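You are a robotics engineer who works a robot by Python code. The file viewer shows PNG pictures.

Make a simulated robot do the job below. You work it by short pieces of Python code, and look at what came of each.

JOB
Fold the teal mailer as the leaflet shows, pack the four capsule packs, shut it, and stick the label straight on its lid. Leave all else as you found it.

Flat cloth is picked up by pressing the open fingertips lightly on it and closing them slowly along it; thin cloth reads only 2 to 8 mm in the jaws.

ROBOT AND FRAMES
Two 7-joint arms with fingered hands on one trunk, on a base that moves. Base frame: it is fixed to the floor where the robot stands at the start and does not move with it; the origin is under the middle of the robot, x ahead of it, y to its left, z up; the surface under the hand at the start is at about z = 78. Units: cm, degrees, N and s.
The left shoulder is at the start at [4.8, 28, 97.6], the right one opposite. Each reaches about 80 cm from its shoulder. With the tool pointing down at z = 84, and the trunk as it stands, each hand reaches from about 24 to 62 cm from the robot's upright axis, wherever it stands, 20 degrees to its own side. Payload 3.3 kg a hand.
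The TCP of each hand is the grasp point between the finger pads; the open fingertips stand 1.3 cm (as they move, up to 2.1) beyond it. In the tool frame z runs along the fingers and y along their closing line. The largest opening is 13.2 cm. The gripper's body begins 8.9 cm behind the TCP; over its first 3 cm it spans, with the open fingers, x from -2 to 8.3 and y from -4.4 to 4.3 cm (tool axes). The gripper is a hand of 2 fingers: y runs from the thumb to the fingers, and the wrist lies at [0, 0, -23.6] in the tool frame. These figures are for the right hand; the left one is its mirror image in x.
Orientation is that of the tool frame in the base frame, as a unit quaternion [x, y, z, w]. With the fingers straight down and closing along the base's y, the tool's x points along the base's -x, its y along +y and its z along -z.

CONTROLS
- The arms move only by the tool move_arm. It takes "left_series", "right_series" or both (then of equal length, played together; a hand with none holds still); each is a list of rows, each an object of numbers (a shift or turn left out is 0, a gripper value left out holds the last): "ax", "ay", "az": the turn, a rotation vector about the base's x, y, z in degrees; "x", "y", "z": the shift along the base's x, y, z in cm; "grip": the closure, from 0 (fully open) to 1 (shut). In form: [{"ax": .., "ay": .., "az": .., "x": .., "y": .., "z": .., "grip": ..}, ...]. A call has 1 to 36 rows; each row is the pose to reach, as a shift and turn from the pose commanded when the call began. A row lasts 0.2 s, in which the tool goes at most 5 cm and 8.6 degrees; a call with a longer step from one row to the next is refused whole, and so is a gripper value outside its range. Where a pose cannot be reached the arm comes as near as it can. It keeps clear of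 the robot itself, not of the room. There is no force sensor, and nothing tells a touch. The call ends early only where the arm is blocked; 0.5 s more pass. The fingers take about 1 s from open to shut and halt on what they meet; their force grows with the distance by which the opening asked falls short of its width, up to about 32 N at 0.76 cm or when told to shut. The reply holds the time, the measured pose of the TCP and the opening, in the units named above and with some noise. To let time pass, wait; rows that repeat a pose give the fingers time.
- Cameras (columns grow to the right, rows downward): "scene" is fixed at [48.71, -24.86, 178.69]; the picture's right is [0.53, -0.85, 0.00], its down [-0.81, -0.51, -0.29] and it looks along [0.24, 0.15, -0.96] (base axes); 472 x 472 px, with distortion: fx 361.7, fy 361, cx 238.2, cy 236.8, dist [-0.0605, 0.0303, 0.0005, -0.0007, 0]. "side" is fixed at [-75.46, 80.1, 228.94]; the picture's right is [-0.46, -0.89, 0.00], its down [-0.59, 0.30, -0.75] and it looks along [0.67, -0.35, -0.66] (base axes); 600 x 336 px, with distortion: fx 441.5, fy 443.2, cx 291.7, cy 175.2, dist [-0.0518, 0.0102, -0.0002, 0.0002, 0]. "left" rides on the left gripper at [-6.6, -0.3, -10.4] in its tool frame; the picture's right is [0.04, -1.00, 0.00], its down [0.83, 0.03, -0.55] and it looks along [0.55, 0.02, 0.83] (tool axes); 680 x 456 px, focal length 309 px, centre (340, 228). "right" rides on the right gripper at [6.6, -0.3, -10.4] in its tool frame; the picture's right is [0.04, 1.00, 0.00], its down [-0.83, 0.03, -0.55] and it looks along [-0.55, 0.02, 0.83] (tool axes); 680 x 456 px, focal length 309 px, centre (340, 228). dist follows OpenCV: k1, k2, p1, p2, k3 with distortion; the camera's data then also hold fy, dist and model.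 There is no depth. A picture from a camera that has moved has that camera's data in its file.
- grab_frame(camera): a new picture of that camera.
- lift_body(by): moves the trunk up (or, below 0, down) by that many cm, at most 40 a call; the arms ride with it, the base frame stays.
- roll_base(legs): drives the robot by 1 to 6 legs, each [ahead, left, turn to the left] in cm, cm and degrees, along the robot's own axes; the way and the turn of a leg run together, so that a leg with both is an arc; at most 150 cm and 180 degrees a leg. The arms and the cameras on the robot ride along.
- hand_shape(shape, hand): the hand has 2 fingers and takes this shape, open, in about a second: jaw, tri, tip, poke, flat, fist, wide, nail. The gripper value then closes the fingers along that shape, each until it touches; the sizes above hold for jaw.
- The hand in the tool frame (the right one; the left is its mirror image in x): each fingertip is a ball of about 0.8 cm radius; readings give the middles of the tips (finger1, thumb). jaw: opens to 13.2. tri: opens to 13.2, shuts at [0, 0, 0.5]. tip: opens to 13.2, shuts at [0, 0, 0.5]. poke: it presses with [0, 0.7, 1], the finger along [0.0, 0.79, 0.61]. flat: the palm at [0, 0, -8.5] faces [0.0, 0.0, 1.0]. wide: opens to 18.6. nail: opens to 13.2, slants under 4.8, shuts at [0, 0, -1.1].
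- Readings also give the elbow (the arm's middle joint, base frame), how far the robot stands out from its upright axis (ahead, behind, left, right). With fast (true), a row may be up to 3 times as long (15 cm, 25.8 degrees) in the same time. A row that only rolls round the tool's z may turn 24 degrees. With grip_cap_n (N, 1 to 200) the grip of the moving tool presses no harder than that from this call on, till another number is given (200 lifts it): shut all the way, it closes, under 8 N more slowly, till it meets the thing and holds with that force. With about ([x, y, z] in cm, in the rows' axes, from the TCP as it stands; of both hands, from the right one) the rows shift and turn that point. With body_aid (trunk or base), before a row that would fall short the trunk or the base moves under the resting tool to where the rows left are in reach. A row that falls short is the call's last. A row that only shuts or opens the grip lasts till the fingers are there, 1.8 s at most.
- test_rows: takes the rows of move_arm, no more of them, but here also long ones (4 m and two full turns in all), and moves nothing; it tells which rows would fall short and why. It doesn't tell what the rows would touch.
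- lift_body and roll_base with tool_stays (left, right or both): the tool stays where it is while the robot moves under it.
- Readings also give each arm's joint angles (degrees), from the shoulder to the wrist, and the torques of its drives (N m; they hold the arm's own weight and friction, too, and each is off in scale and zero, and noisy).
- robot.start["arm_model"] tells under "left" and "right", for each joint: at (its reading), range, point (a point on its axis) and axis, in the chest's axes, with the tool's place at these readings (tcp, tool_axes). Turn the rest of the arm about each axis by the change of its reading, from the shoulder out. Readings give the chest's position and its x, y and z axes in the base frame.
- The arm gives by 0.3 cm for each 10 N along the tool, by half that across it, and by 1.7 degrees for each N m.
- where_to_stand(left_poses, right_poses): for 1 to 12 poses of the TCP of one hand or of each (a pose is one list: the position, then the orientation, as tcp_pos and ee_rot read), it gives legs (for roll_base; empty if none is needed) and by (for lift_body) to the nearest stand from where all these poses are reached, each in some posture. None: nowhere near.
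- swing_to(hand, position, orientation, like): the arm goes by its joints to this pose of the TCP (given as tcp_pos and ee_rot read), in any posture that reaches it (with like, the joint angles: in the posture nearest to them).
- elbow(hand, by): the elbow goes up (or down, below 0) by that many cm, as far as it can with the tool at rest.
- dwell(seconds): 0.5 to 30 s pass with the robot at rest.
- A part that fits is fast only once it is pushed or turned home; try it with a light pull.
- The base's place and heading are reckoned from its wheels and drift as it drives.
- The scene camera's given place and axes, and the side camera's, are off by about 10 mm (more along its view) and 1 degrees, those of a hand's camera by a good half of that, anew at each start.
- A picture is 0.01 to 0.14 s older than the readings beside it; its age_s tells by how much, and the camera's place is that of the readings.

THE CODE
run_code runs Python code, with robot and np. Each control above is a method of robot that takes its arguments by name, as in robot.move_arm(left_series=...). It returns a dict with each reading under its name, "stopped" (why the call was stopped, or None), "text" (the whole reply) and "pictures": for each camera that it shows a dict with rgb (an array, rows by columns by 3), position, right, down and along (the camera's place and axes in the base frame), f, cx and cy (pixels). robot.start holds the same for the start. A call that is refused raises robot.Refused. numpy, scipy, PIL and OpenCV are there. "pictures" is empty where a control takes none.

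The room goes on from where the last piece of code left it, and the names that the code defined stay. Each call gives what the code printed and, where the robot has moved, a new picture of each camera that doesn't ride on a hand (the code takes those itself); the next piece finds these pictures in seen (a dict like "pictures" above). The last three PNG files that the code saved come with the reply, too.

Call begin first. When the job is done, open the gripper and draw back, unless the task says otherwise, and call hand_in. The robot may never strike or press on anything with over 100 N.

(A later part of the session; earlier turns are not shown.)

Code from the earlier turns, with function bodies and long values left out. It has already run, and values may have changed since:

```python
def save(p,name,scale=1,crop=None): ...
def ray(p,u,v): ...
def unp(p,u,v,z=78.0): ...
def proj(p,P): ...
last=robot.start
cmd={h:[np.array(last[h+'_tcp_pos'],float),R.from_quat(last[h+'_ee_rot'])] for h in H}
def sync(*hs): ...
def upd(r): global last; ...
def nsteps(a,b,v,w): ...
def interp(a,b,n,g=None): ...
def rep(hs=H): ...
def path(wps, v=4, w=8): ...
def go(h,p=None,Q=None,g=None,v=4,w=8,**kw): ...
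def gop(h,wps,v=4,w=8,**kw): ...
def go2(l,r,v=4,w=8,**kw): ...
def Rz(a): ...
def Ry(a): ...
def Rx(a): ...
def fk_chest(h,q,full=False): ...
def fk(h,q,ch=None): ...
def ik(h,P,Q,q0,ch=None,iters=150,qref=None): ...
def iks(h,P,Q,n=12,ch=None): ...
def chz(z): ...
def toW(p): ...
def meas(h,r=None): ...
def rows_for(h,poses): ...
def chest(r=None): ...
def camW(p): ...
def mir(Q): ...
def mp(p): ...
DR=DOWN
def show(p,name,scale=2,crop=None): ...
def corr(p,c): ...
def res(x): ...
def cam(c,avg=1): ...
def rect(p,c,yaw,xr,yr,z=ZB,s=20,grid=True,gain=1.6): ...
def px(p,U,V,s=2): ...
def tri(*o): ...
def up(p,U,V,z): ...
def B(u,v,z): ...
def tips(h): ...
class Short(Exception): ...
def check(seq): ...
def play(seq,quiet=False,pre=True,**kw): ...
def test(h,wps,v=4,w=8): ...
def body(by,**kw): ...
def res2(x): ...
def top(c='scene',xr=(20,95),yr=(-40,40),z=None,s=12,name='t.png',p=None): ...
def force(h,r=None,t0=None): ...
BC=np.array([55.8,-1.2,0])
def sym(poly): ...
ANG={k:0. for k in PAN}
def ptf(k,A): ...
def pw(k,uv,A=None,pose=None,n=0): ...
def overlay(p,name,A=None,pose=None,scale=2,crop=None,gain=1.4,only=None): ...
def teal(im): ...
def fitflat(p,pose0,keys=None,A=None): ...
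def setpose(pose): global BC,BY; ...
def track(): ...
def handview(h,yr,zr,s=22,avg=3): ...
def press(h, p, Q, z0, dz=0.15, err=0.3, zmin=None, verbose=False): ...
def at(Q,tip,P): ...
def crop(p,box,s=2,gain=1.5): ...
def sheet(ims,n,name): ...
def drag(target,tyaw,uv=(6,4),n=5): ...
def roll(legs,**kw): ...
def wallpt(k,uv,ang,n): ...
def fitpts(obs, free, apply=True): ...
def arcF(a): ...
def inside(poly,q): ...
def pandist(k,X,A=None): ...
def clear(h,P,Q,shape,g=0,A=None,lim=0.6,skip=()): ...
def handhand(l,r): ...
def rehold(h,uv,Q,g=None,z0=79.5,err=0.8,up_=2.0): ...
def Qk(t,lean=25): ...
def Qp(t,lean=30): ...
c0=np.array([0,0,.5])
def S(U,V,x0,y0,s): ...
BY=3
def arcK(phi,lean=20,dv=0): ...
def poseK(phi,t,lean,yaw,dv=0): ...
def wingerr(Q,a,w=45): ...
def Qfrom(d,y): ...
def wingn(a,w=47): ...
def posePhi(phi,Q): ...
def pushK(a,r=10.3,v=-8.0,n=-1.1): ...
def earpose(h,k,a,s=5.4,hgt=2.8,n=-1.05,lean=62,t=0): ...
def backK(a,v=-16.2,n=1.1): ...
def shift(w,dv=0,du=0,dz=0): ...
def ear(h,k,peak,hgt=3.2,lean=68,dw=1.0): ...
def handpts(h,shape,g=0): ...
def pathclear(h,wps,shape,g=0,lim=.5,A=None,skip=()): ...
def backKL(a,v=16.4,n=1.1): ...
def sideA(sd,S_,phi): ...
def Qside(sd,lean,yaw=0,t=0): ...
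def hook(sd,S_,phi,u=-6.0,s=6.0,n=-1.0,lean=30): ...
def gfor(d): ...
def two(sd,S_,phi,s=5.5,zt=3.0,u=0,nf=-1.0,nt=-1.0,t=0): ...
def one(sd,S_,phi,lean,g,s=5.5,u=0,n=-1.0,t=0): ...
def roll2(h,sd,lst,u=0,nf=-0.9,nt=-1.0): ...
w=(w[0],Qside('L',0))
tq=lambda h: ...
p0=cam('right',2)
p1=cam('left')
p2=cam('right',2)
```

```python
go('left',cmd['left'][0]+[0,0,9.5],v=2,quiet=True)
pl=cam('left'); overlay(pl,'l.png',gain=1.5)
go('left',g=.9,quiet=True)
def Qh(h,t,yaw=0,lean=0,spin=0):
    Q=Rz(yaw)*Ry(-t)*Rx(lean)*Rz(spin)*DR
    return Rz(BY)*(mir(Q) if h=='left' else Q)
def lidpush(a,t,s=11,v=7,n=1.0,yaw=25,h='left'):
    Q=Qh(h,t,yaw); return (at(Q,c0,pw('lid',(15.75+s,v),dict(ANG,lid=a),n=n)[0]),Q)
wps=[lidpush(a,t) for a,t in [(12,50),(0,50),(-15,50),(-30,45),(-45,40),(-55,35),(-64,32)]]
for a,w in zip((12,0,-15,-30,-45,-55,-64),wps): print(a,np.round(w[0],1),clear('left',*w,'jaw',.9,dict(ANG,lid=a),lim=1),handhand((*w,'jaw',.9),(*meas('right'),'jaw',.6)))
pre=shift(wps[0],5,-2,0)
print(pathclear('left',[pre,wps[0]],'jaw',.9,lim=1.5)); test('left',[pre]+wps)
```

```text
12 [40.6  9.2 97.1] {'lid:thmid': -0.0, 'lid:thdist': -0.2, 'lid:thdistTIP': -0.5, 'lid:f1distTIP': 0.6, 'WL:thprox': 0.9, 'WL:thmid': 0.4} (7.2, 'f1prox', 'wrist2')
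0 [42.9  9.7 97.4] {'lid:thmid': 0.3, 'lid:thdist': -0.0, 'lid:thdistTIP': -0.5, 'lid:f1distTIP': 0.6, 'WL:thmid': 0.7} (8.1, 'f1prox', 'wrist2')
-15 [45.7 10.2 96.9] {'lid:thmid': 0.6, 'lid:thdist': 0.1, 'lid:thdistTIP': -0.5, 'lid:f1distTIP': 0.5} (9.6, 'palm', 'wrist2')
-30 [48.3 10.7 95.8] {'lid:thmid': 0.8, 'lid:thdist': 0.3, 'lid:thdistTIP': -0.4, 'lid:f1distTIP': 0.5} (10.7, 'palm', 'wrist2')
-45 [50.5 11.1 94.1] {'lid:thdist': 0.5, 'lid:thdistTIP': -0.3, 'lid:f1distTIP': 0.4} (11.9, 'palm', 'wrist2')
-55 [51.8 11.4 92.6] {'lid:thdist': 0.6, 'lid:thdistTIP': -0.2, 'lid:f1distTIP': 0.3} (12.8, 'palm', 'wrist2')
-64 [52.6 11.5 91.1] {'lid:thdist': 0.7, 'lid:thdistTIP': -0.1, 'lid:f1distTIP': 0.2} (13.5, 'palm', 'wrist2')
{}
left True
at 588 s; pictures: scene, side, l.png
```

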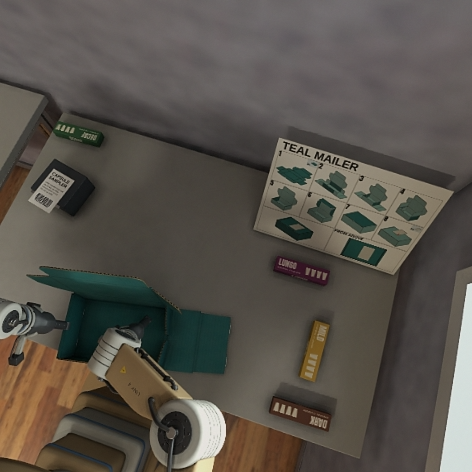

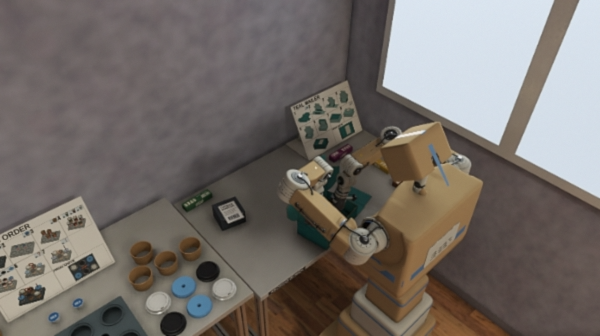

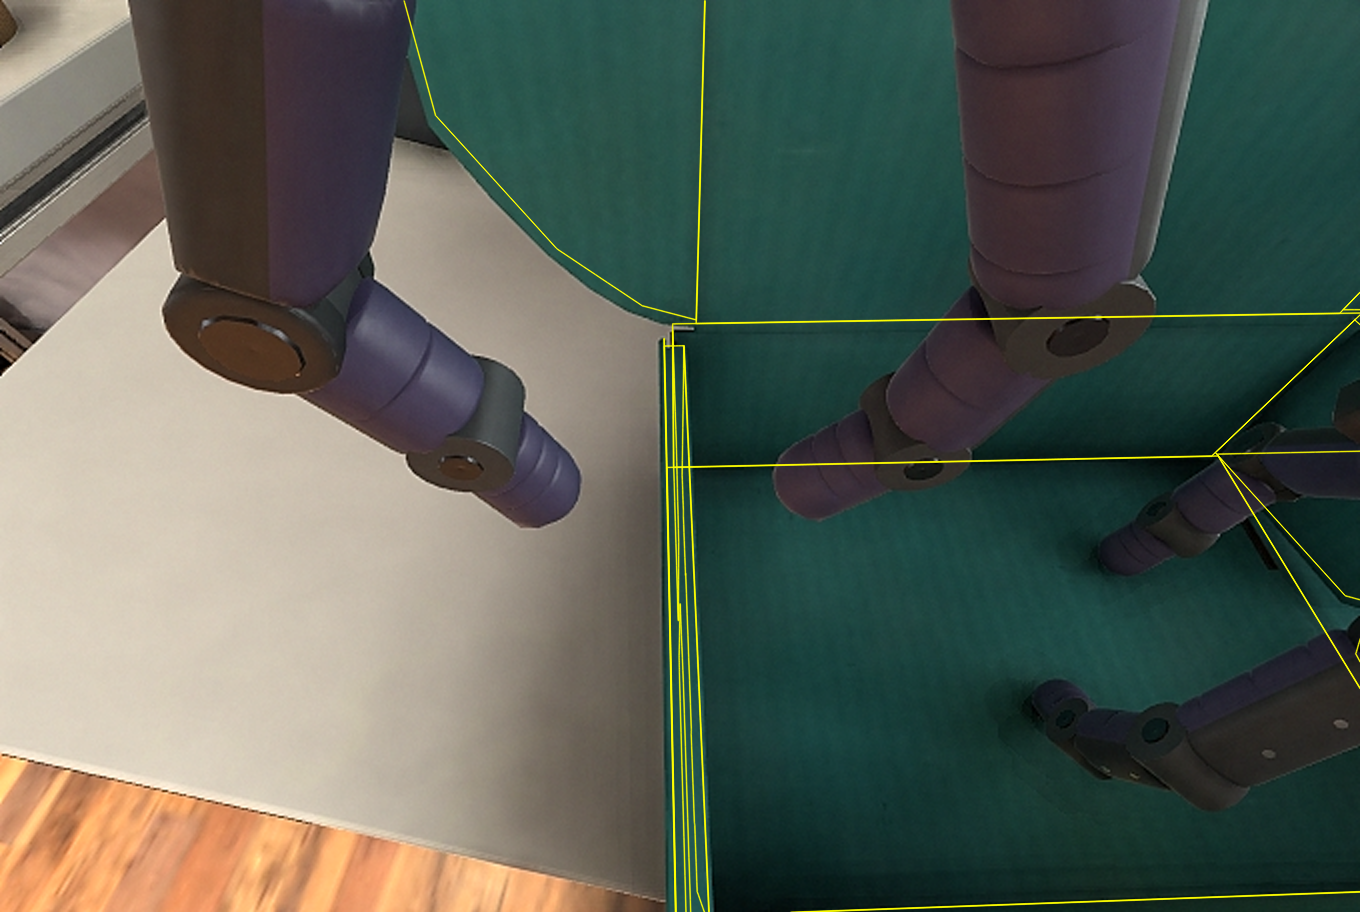

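```python
go('right',cmd['right'][0]+[0,0,3],v=1.5,quiet=True)
gop('right',[(cmd['right'][0]+[0,0,10],None,None),((33,-20,97),Rz(0)*Ry(0)*Rx(15)*DR,None)],v=3,quiet=True)
go('left',g=.7,quiet=True)
wg=(B(0,12.1,82.3),Qside('L',0))
go('left',*wg,v=2,quiet=True); go('left',g=1,grip_cap_n=25); upd(robot.dwell(seconds=.5))
def boxmove(h,pose,n=8,dz=0):
    # carry the box (held by h) from the model pose to pose
    p0,Q0=cmd[h]; a0=BY; c0_=BC.copy(); out=[]
    for t in np.linspace(0,1,n+1)[1:]:
        Rr=Rz((pose[2]-a0)*t); c=c0_+(np.array([pose[0],pose[1],0])-c0_)*t
        out.append((c+Rr.apply(p0-c0_)+[0,0,dz],Rr*Q0,None))
    return out
wps=boxmove('left',(35.9,-1.0,-11.5)); test('left',wps)
```

```text
left at [33.63 12.8  82.49] err [ 0.06 -0.05  0.19] rot err 0.2 open 0.74 j [98, 9, -117, 94, -64, 5, 96]
left True
at 597 s; pictures: scene, side
```

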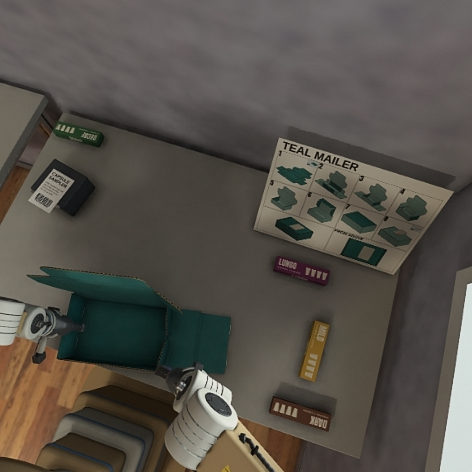

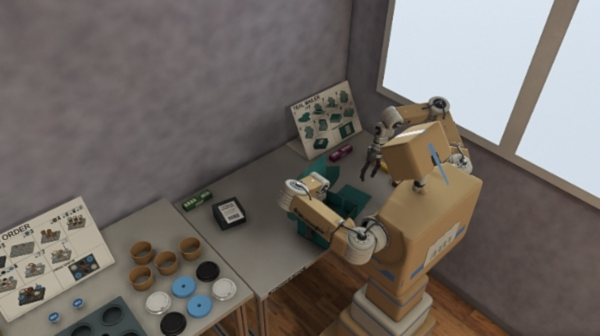

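```python
go('right',(30,-27,97),Rx(20)*DR,v=3,quiet=True)
gop('left',wps,v=1,w=3)
setpose((35.9,-1.0,-11.5))
go('left',g=.7,quiet=True); go('left',cmd['left'][0]+[0,0,9],v=2,quiet=True)
pl=cam('left'); pr=cam('right'); ps=cam('scene')
overlay(pl,'l.png'); overlay(pr,'r.png'); overlay(ps,'s.png',scale=4,crop=(20,230,280,420))
```

```text
left at [38.21 10.81 82.32] err [-0.1  -0.05  0.02] rot err 0.4 open 0.73 j [100, 1, -122, 77, -60, 14, 66]
at 603 s; pictures: scene, side, l.png, r.png, s.png
```

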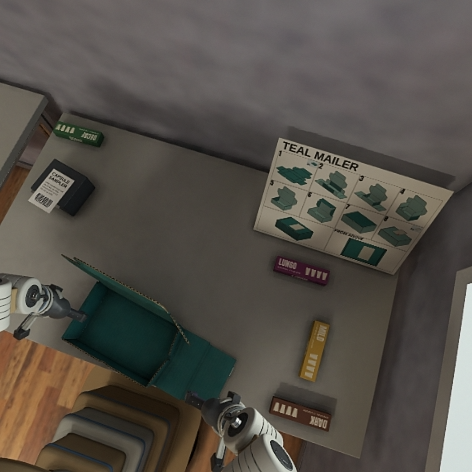

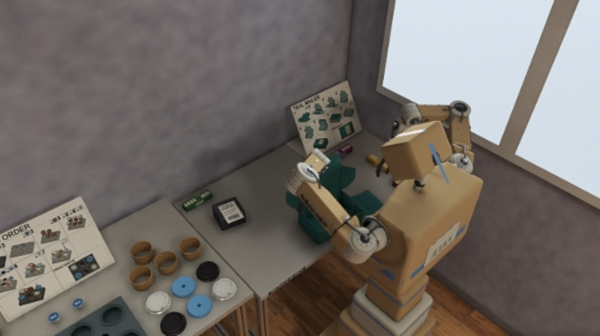

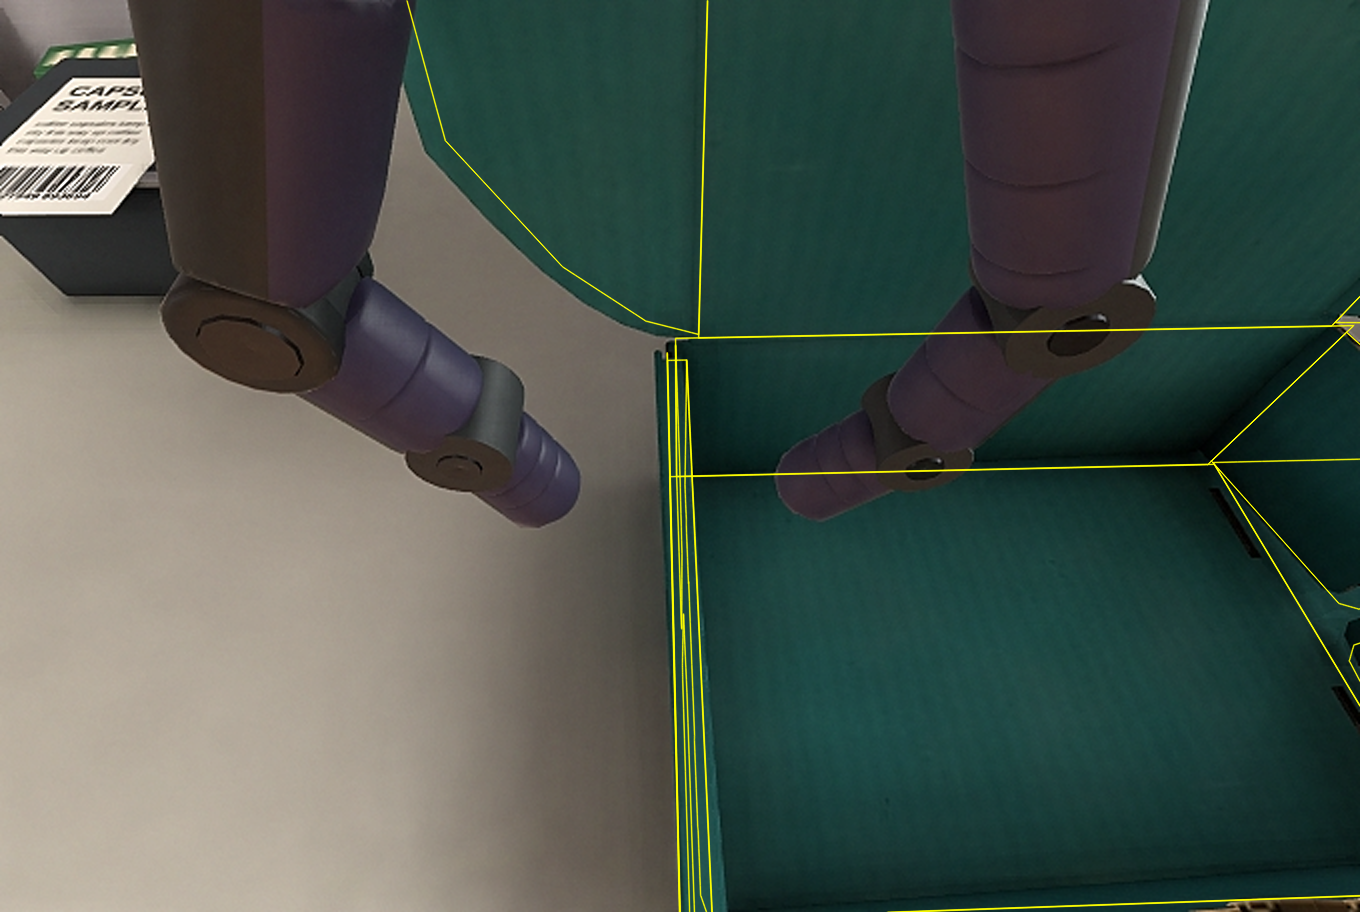

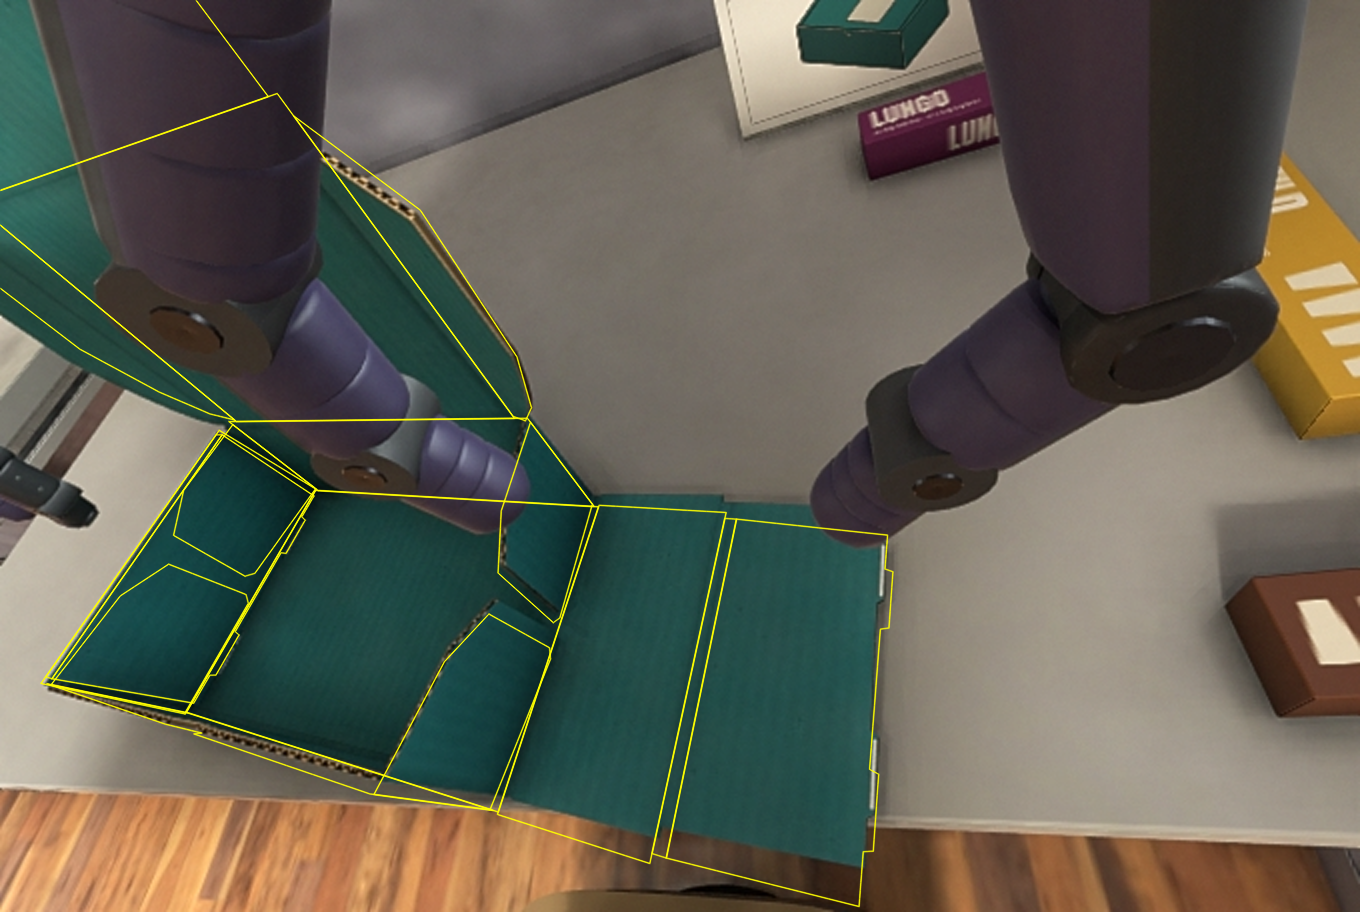

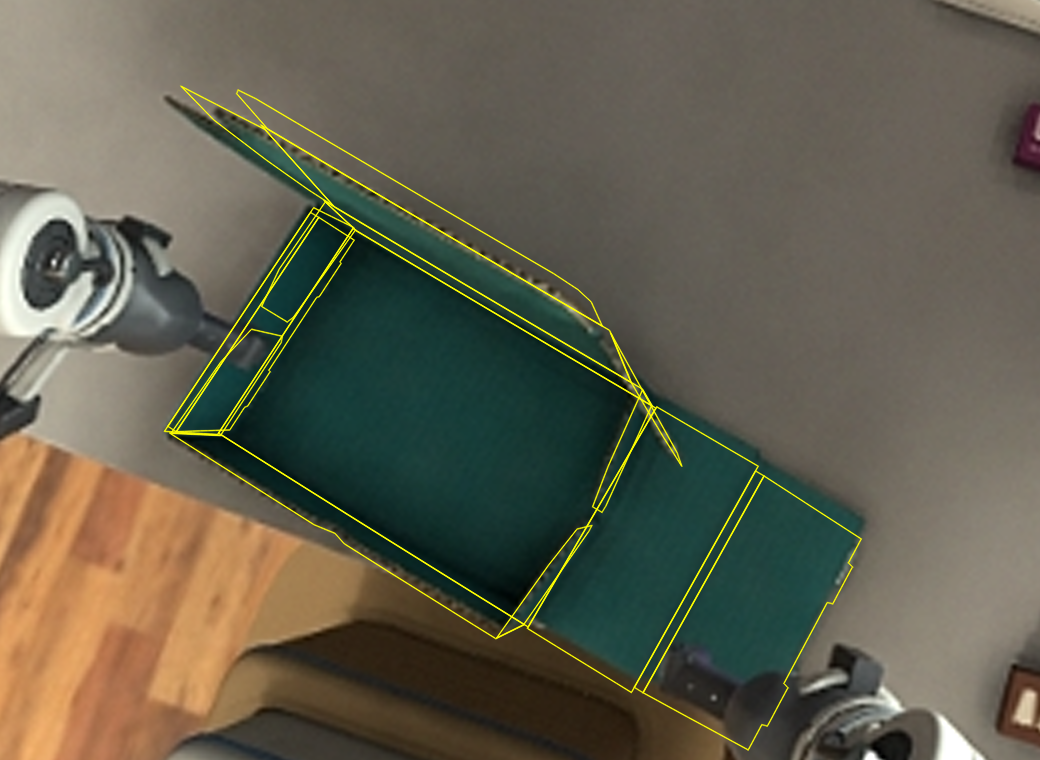

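```python
fitpts([(pr,'IR',(-7.3,-28.35),861,866),(pr,'SR',(-8,-20.15),655,831),(pr,'SR',(8,-20.15),724,495),(pr,'F',(-15.65,-12),378,777),(pr,'F',(-15.65,12),49,689),
        (pl,'base',(7.75,-11.9),1203,459),(pl,'SL',(8,20.15),659,351)],['x','y','a'])
overlay(pr,'r.png')
print(B(-7.3,-28.35,0),B(-6.4,-26.8,0))
QhL=Rz(BY)*mir(Rz(50)*Ry(-13)*DR)
wps=[(B(0,4,92),QhL,.6),(B(0,3,80.5),QhL,None)]
print(pathclear('left',wps,'jaw',.6,lim=1)); test('left',wps)
```

```text
{'x': 36.26, 'y': -0.94, 'a': -9.86} res [-1.4 -1.7 -1.2 -3.6  0.5 -1.  -1.2  1.6  0.6  2.5  5.5  2.   1.1 -1.1]
[ 24.21 -27.62   0.  ] [ 25.37 -26.24   0.  ]
{'base:thdistTIP': 0.9, 'base:f1distTIP': 0.8}
left True
at 603 s; pictures: scene, side, r.png
```

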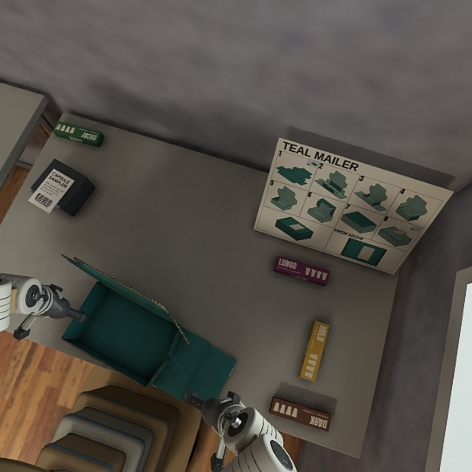

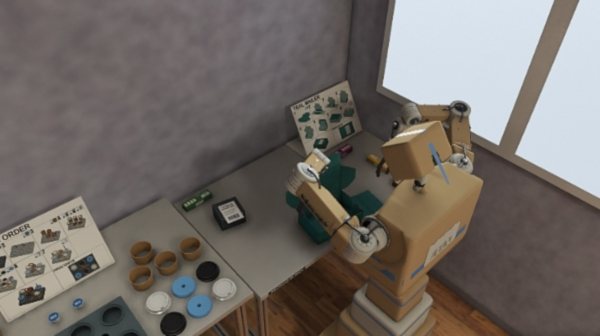

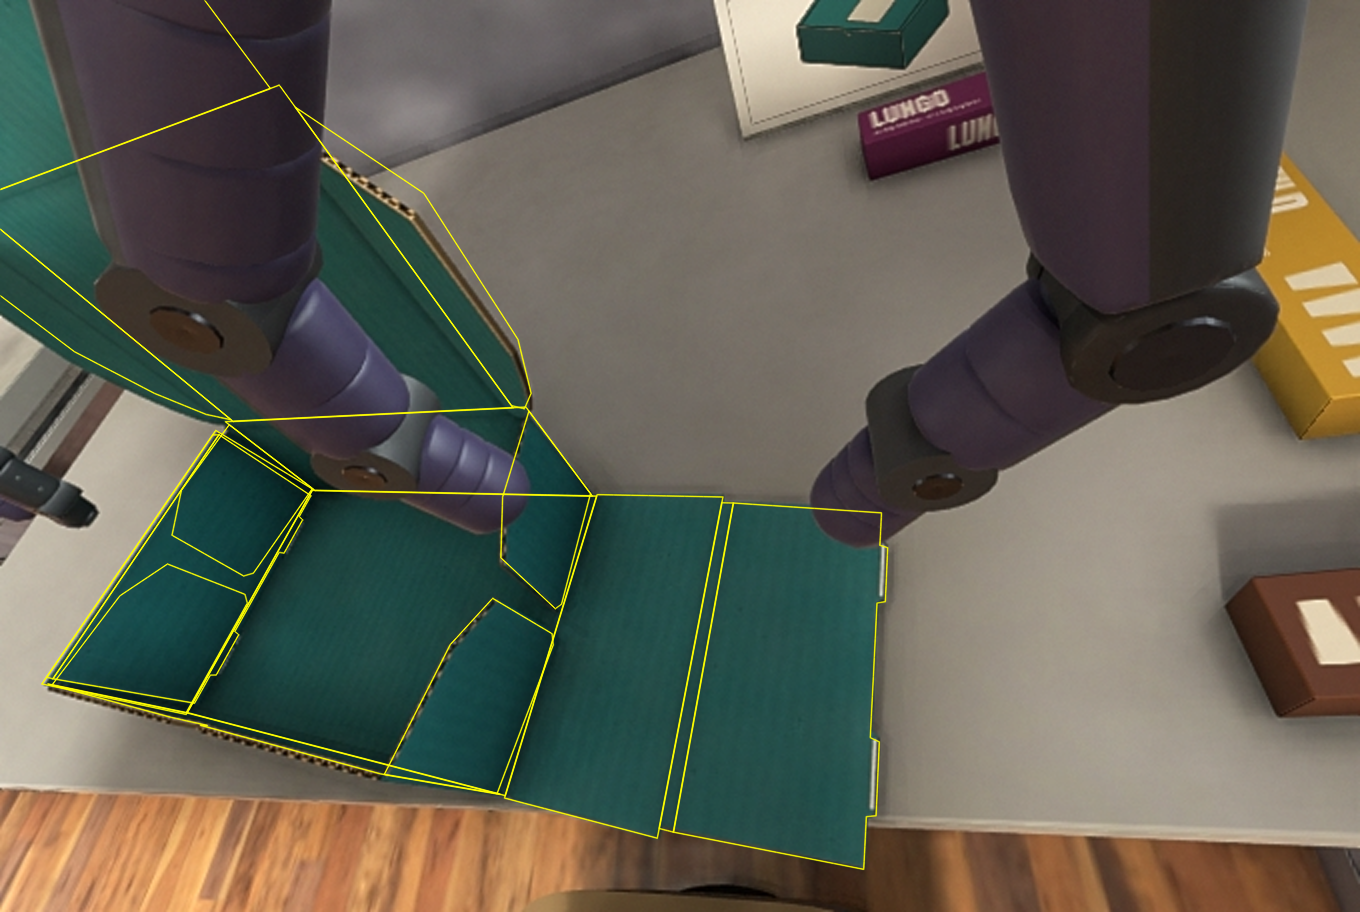

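```python
wg=(B(0,12.1,82.3),Qside('L',0))
go('left',*wg,v=2,quiet=True); go('left',g=1,grip_cap_n=30); upd(robot.dwell(seconds=.5))
gop('left',boxmove('left',(35.65,-0.95,-13.5),n=4),v=.5,w=2)
setpose((35.9,-0.95,-12.3))
go('left',g=.7,quiet=True); go('left',cmd['left'][0]+[0,0,9],v=2,quiet=True)
pr=cam('right'); overlay(pr,'r.png')
```

```text
left at [38.32 10.95 82.3 ] err [-0.01 -0.03 -0.  ] rot err 0.2 open 1.0 j [99, 1, -122, 77, -60, 14, 67]
left at [38.32 10.77 82.23] err [-0.16 -0.05 -0.07] rot err 0.5 open 0.99 j [99, 0, -123, 76, -60, 15, 64]
at 611 s; pictures: scene, side, r.png
```

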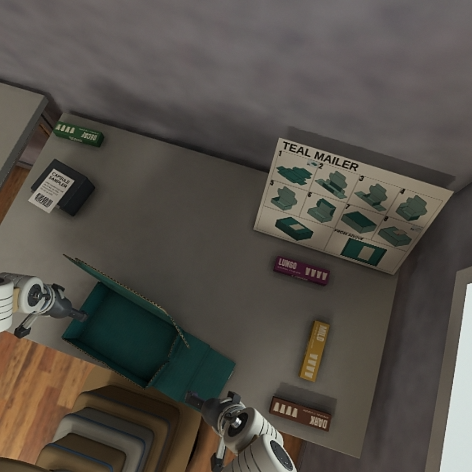

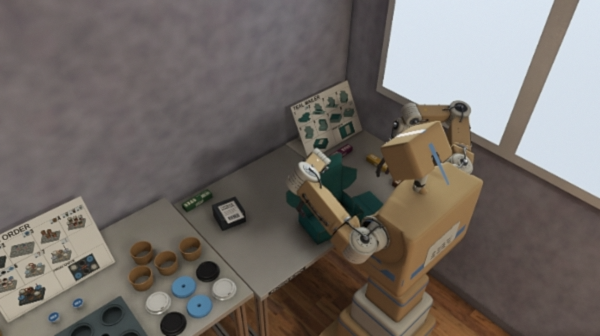

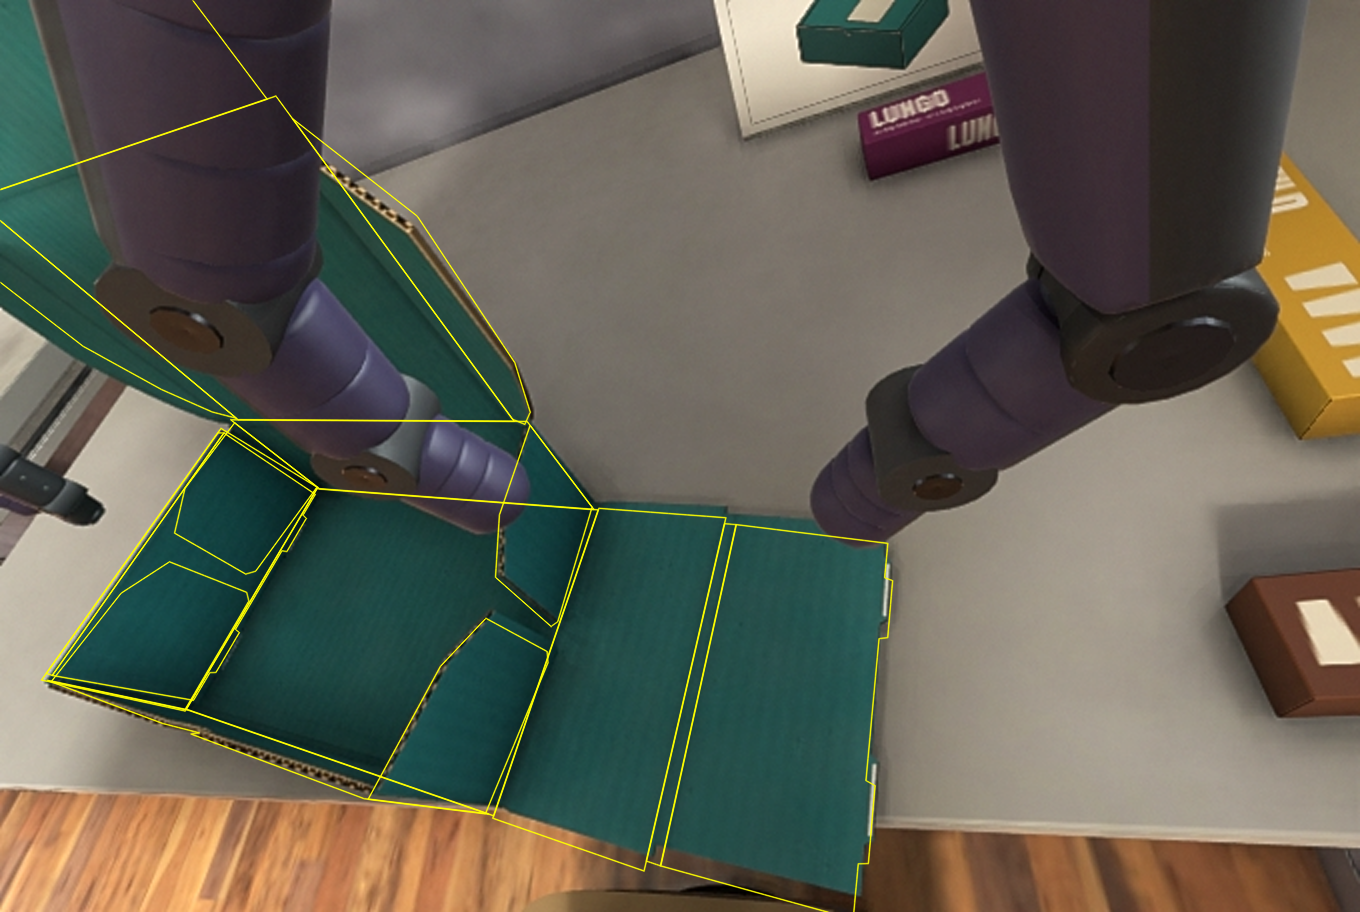

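```python
fitpts([(pr,'IR',(-7.3,-28.35),857,894),(pr,'SR',(-8,-20.15),649,851),(pr,'SR',(8,-20.15),725,507),(pr,'F',(-15.65,-12),371,792),(pr,'F',(-15.65,12),48,688),(pr,'IR',(7.3,-28.35),886,531)],['x','y','a'])
print(B(-7.3,-28.35,0),B(-6.4,-26.8,0))
QhL=Rz(BY)*mir(Rz(50)*Ry(-13)*DR)
wps=[(B(0,4,92),QhL,.6),(B(0,3,81),QhL,None)]
print(pathclear('left',wps,'jaw',.6,lim=1)); gop('left',wps,v=2.5,quiet=True)
press('left',B(0,3,0),QhL,79.8,dz=.25,err=.75)
ps=cam('scene',2); pr=cam('right')
overlay(ps,'s.png',scale=5,crop=(40,240,260,420)); overlay(pr,'r.png')
```

```text
{'x': 35.97, 'y': -0.91, 'a': -10.9} res [-0.8 -0.5 -0.8 -2.6  0.8 -0.6 -0.2  1.6  1.3  1.4  1.1  1.3]
[ 23.44 -27.36   0.  ] [ 24.62 -26.01   0.  ]
{}
left pressed: cmd z 78.80 lag 0.84 tips [33.54  0.17 79.16 39.59  3.53 79.17]
at 616 s; pictures: scene, side, s.png, r.png
```

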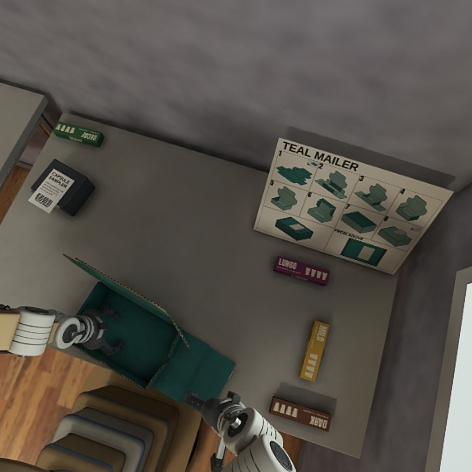

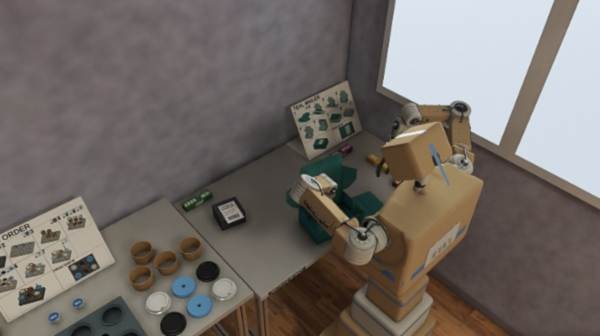

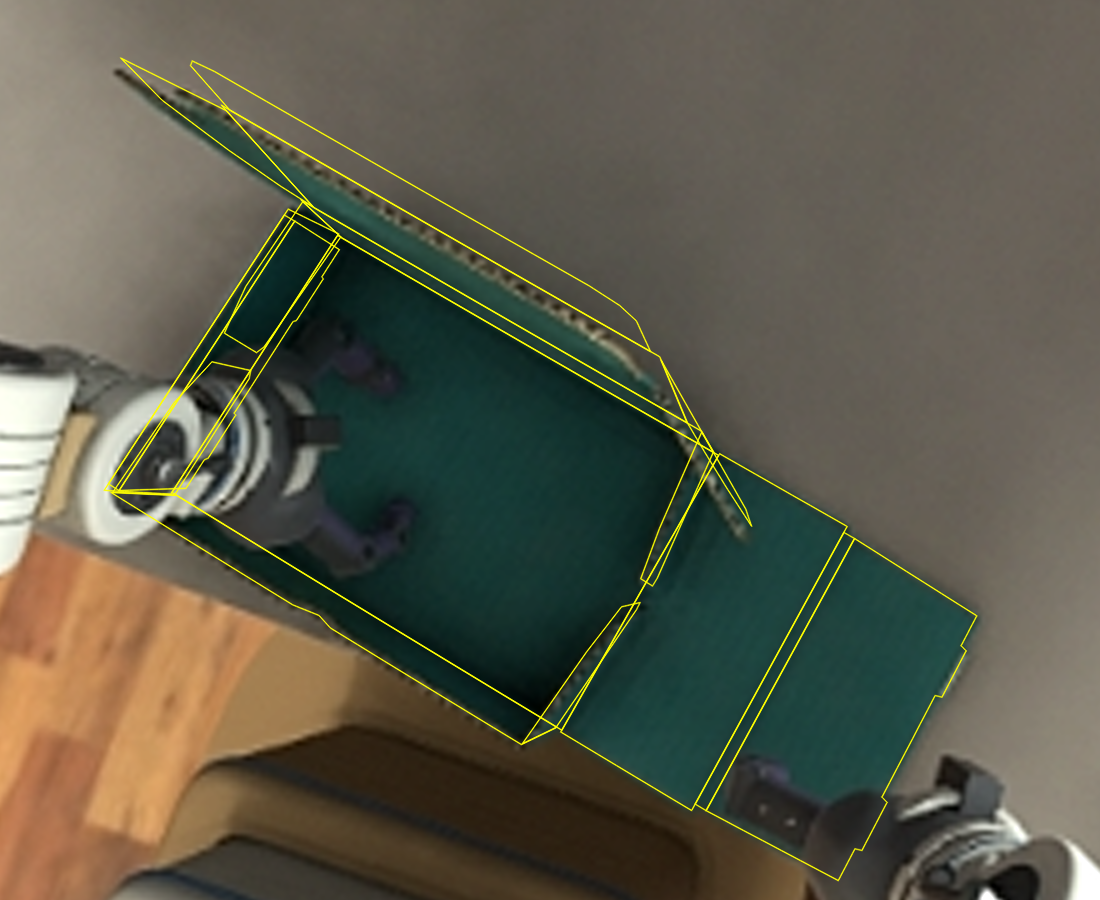

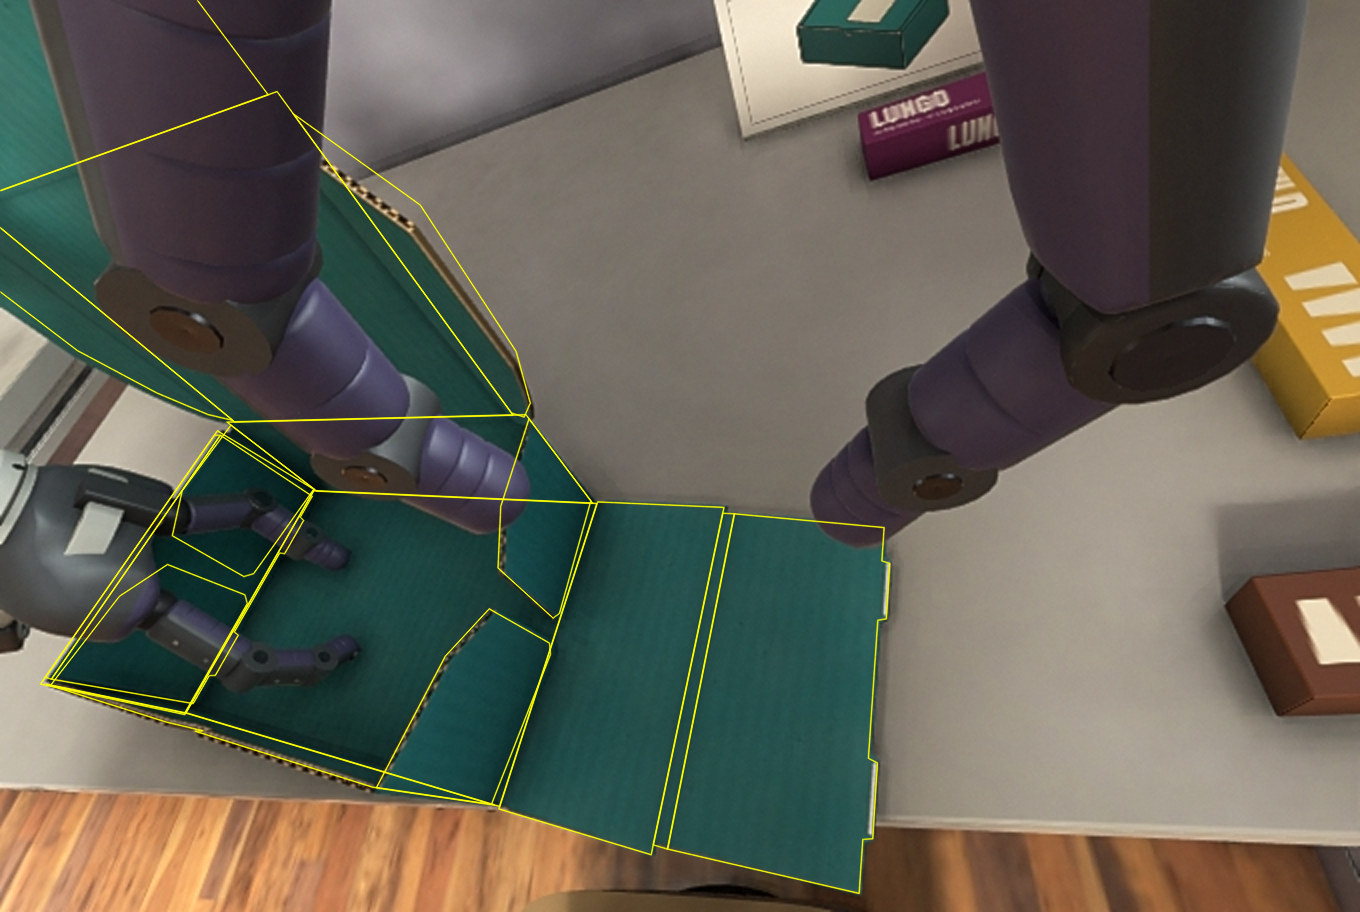

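```python
ANG.update(K=85.3,lid=-1,F=88.3)
def wingpush(W_,a,t,s=7.3,d=5.4,n=1.2,yaw=0):
    Q=Qh('right',t,yaw); return (at(Q,c0,pw('WR',(15.75+s,-11.2-d),dict(ANG,lid=a,WR=W_),n=n)[0]),Q)
L_=[(29,0),(10,-16),(-8,-30),(-18,-31),(-28,-32)]
wps=[wingpush(W_,a,50) for W_,a in L_]
for (W_,a),w in zip(L_,wps): print(np.round(w[0],1),clear('right',*w,'jaw',1,dict(ANG,lid=a,WR=W_),lim=1),handhand((*meas('left'),'jaw',.6),(*w,'jaw',1)))
pre=wingpush(29,0,50,n=4.5)
print(pathclear('right',[pre],'jaw',1,lim=1.5)); print(test('right',[pre]+wps))
go('right',g=1,quiet=True); go('right',*pre,v=3); show(cam('right'),'r.png')
```

```text
[ 38.1 -16.9  93.9] {'WR:thmid': 0.7, 'WR:thdist': 0.3, 'WR:thdistTIP': -0.0, 'WR:f1distTIP': 0.6} (12.8, 'wrist2', 'palm')
[ 41.5 -18.6  93.9] {'WR:thdist': 0.9, 'WR:thdistTIP': 0.2, 'WR:f1distTIP': 0.4} (13.8, 'wrist2', 'palm')
[ 44.6 -19.6  92.6] {'WR:thdistTIP': 0.4, 'WR:f1dist': 0.7, 'WR:f1distTIP': 0.2} (14.5, 'wrist2', 'wrist2')
[ 45.4 -19.7  91.9] {'WR:thdistTIP': 0.5, 'WR:f1mid': 0.6, 'WR:f1dist': 0.4, 'WR:f1distTIP': 0.0} (14.3, 'wrist2', 'wrist2')
[ 46.3 -19.7  91.3] {'WR:thdistTIP': 0.5, 'WR:f1mid': 0.1, 'WR:f1dist': 0.1, 'WR:f1distTIP': -0.1} (14.0, 'wrist2', 'wrist2')
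{}
right False right hand would fall short: row 8 (row 8: the arm would meet the robot's body; short by 0.9 cm and 4.0 degrees; another posture of the arm reaches the last pose; with body_aid the robot looks for a place from which the rows are in reach)
False
Traceback (most recent call last):
  File "code110", line 9, in <module>
    go('right',g=1,quiet=True); go('right',*pre,v=3); show(cam('right'),'r.png')
                                ~~^^^^^^^^^^^^^^^^^^
  File "code3", line 56, in go
    return play(path({h:[(p,Q,g)]},v,w),**kw)
  File "code23", line 12, in play
    if not ok: raise Short(t)
               ^^^^^^^^^^^^^^
Short: right hand would fall short: row 8 (row 8: the arm would meet the robot's body; short by 0.9 cm and 4.0 degrees; the last pose is in reach with the trunk moved by 5.0 cm; with body_aid the robot looks for a place from which the rows are in reach)
at 619 s; pictures: scene, side
```

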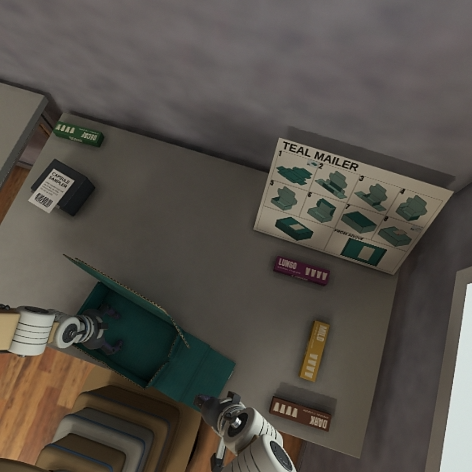

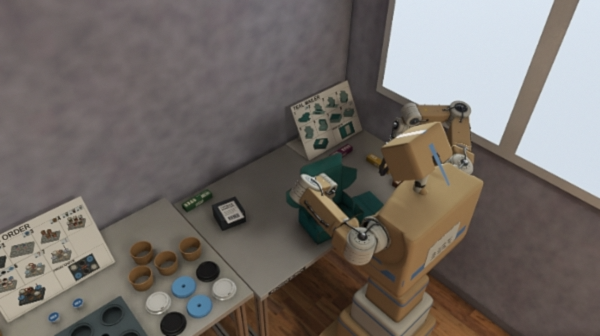

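```python
for t,yaw in [(30,0),(35,10),(25,0),(40,15),(30,-10)]:
    wps=[wingpush(W_,a,t,yaw=yaw if i<3 else min(yaw,0)-10,n=1.4) for i,(W_,a) in enumerate(L_)]
    pre=wingpush(29,0,t,n=4.0,yaw=yaw)
    print(t,yaw,check(path({'right':[pre]+wps},3,8))[0])
    for (W_,a),w in zip(L_,wps): print('  ',clear('right',*w,'jaw',1,dict(ANG,lid=a,WR=W_),lim=.5))
```

```text
30 0 True
   {'WR:thmid': 0.4, 'WR:thdist': 0.3, 'WR:thdistTIP': 0.2}
   {'WR:thdistTIP': 0.4}
   {'WR:f1distTIP': 0.4}
   {'WR:f1mid': 0.3, 'WR:f1dist': 0.3, 'WR:f1distTIP': 0.2}
   {'WR:f1mid': -0.1, 'WR:f1dist': 0.1, 'WR:f1distTIP': 0.1}
35 10 True
   {'WR:thmid': 0.2, 'WR:thdist': 0.2, 'WR:thdistTIP': 0.1}
   {'WR:thdistTIP': 0.3}
   {'WR:thdistTIP': 0.5, 'WR:f1distTIP': 0.5}
   {'WR:f1mid': 0.4, 'WR:f1dist': 0.4, 'WR:f1distTIP': 0.2}
   {'WR:f1mid': -0.1, 'WR:f1dist': 0.1, 'WR:f1distTIP': 0.1}
25 0 True
   {'WR:thmid': 0.3, 'WR:thdist': 0.3, 'WR:thdistTIP': 0.2}
   {'WR:thdistTIP': 0.4}
   {'WR:f1distTIP': 0.4}
   {'WR:f1mid': 0.3, 'WR:f1dist': 0.3, 'WR:f1distTIP': 0.2}
   {'WR:f1mid': -0.1, 'WR:f1dist': 0.1, 'WR:f1distTIP': 0.1}
40 15 True
   {'WR:thmid': 0.2, 'WR:thdist': 0.1, 'WR:thdistTIP': 0.0}
   {'WR:thdistTIP': 0.2}
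   {'WR:thdistTIP': 0.4, 'WR:f1distTIP': 0.5}
   {'WR:f1mid': 0.4, 'WR:f1dist': 0.4, 'WR:f1distTIP': 0.2}
   {'WR:f1mid': -0.0, 'WR:f1dist': 0.1, 'WR:f1distTIP': 0.1}
30 -10 True
   {'WR:thdistTIP': 0.3}
   {'WR:thdistTIP': 0.5, 'WR:f1distTIP': 0.5}
   {'WR:f1distTIP': 0.3}
   {'WR:f1mid': 0.0, 'WR:f1dist': 0.1, 'WR:f1distTIP': 0.1}
   {'WR:f1mid': -0.4, 'WR:f1dist': -0.1, 'WR:f1distTIP': -0.1}
at 619 s; pictures: scene, side
```

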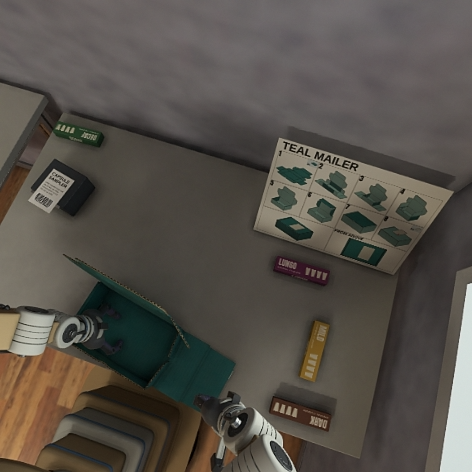

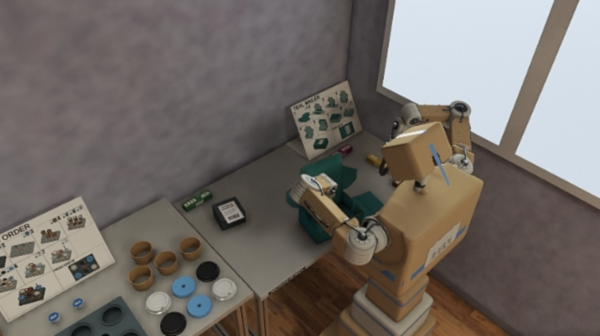

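```python
wps=[wingpush(W_,a,30,yaw=y,n=1.2) for (W_,a),y in zip(L_,(-8,-3,5,10,15))]
pre=wingpush(29,0,30,n=4.0,yaw=-8)
print(pathclear('right',[pre],'jaw',1,lim=1.5))
go('right',*pre,v=3,quiet=True); gop('right',wps,v=.8); upd(robot.dwell(seconds=.5))
ps=cam('scene',2); overlay(ps,'s.png',A=dict(ANG,WR=-28,lid=-32),scale=4,crop=(40,220,260,420))
gop('right',wps[::-1][1:]+[pre],v=1.2,quiet=True); go('right',(30,-27,97),Rx(20)*DR,v=3,quiet=True)
ps=cam('scene',2); pr=cam('right'); overlay(ps,'s2.png',A=dict(ANG,WR=10),scale=4,crop=(40,220,260,420)); overlay(pr,'r.png',A=dict(ANG,WR=10))
```

```text
{}
right at [ 46.4  -20.05  91.6 ] err [-0.03 -0.23  0.19] rot err 0.2 open 0.01 j [114, 23, -126, 105, -52, -16, 75]
at 630 s; pictures: scene, side, s.png, s2.png, r.png
```

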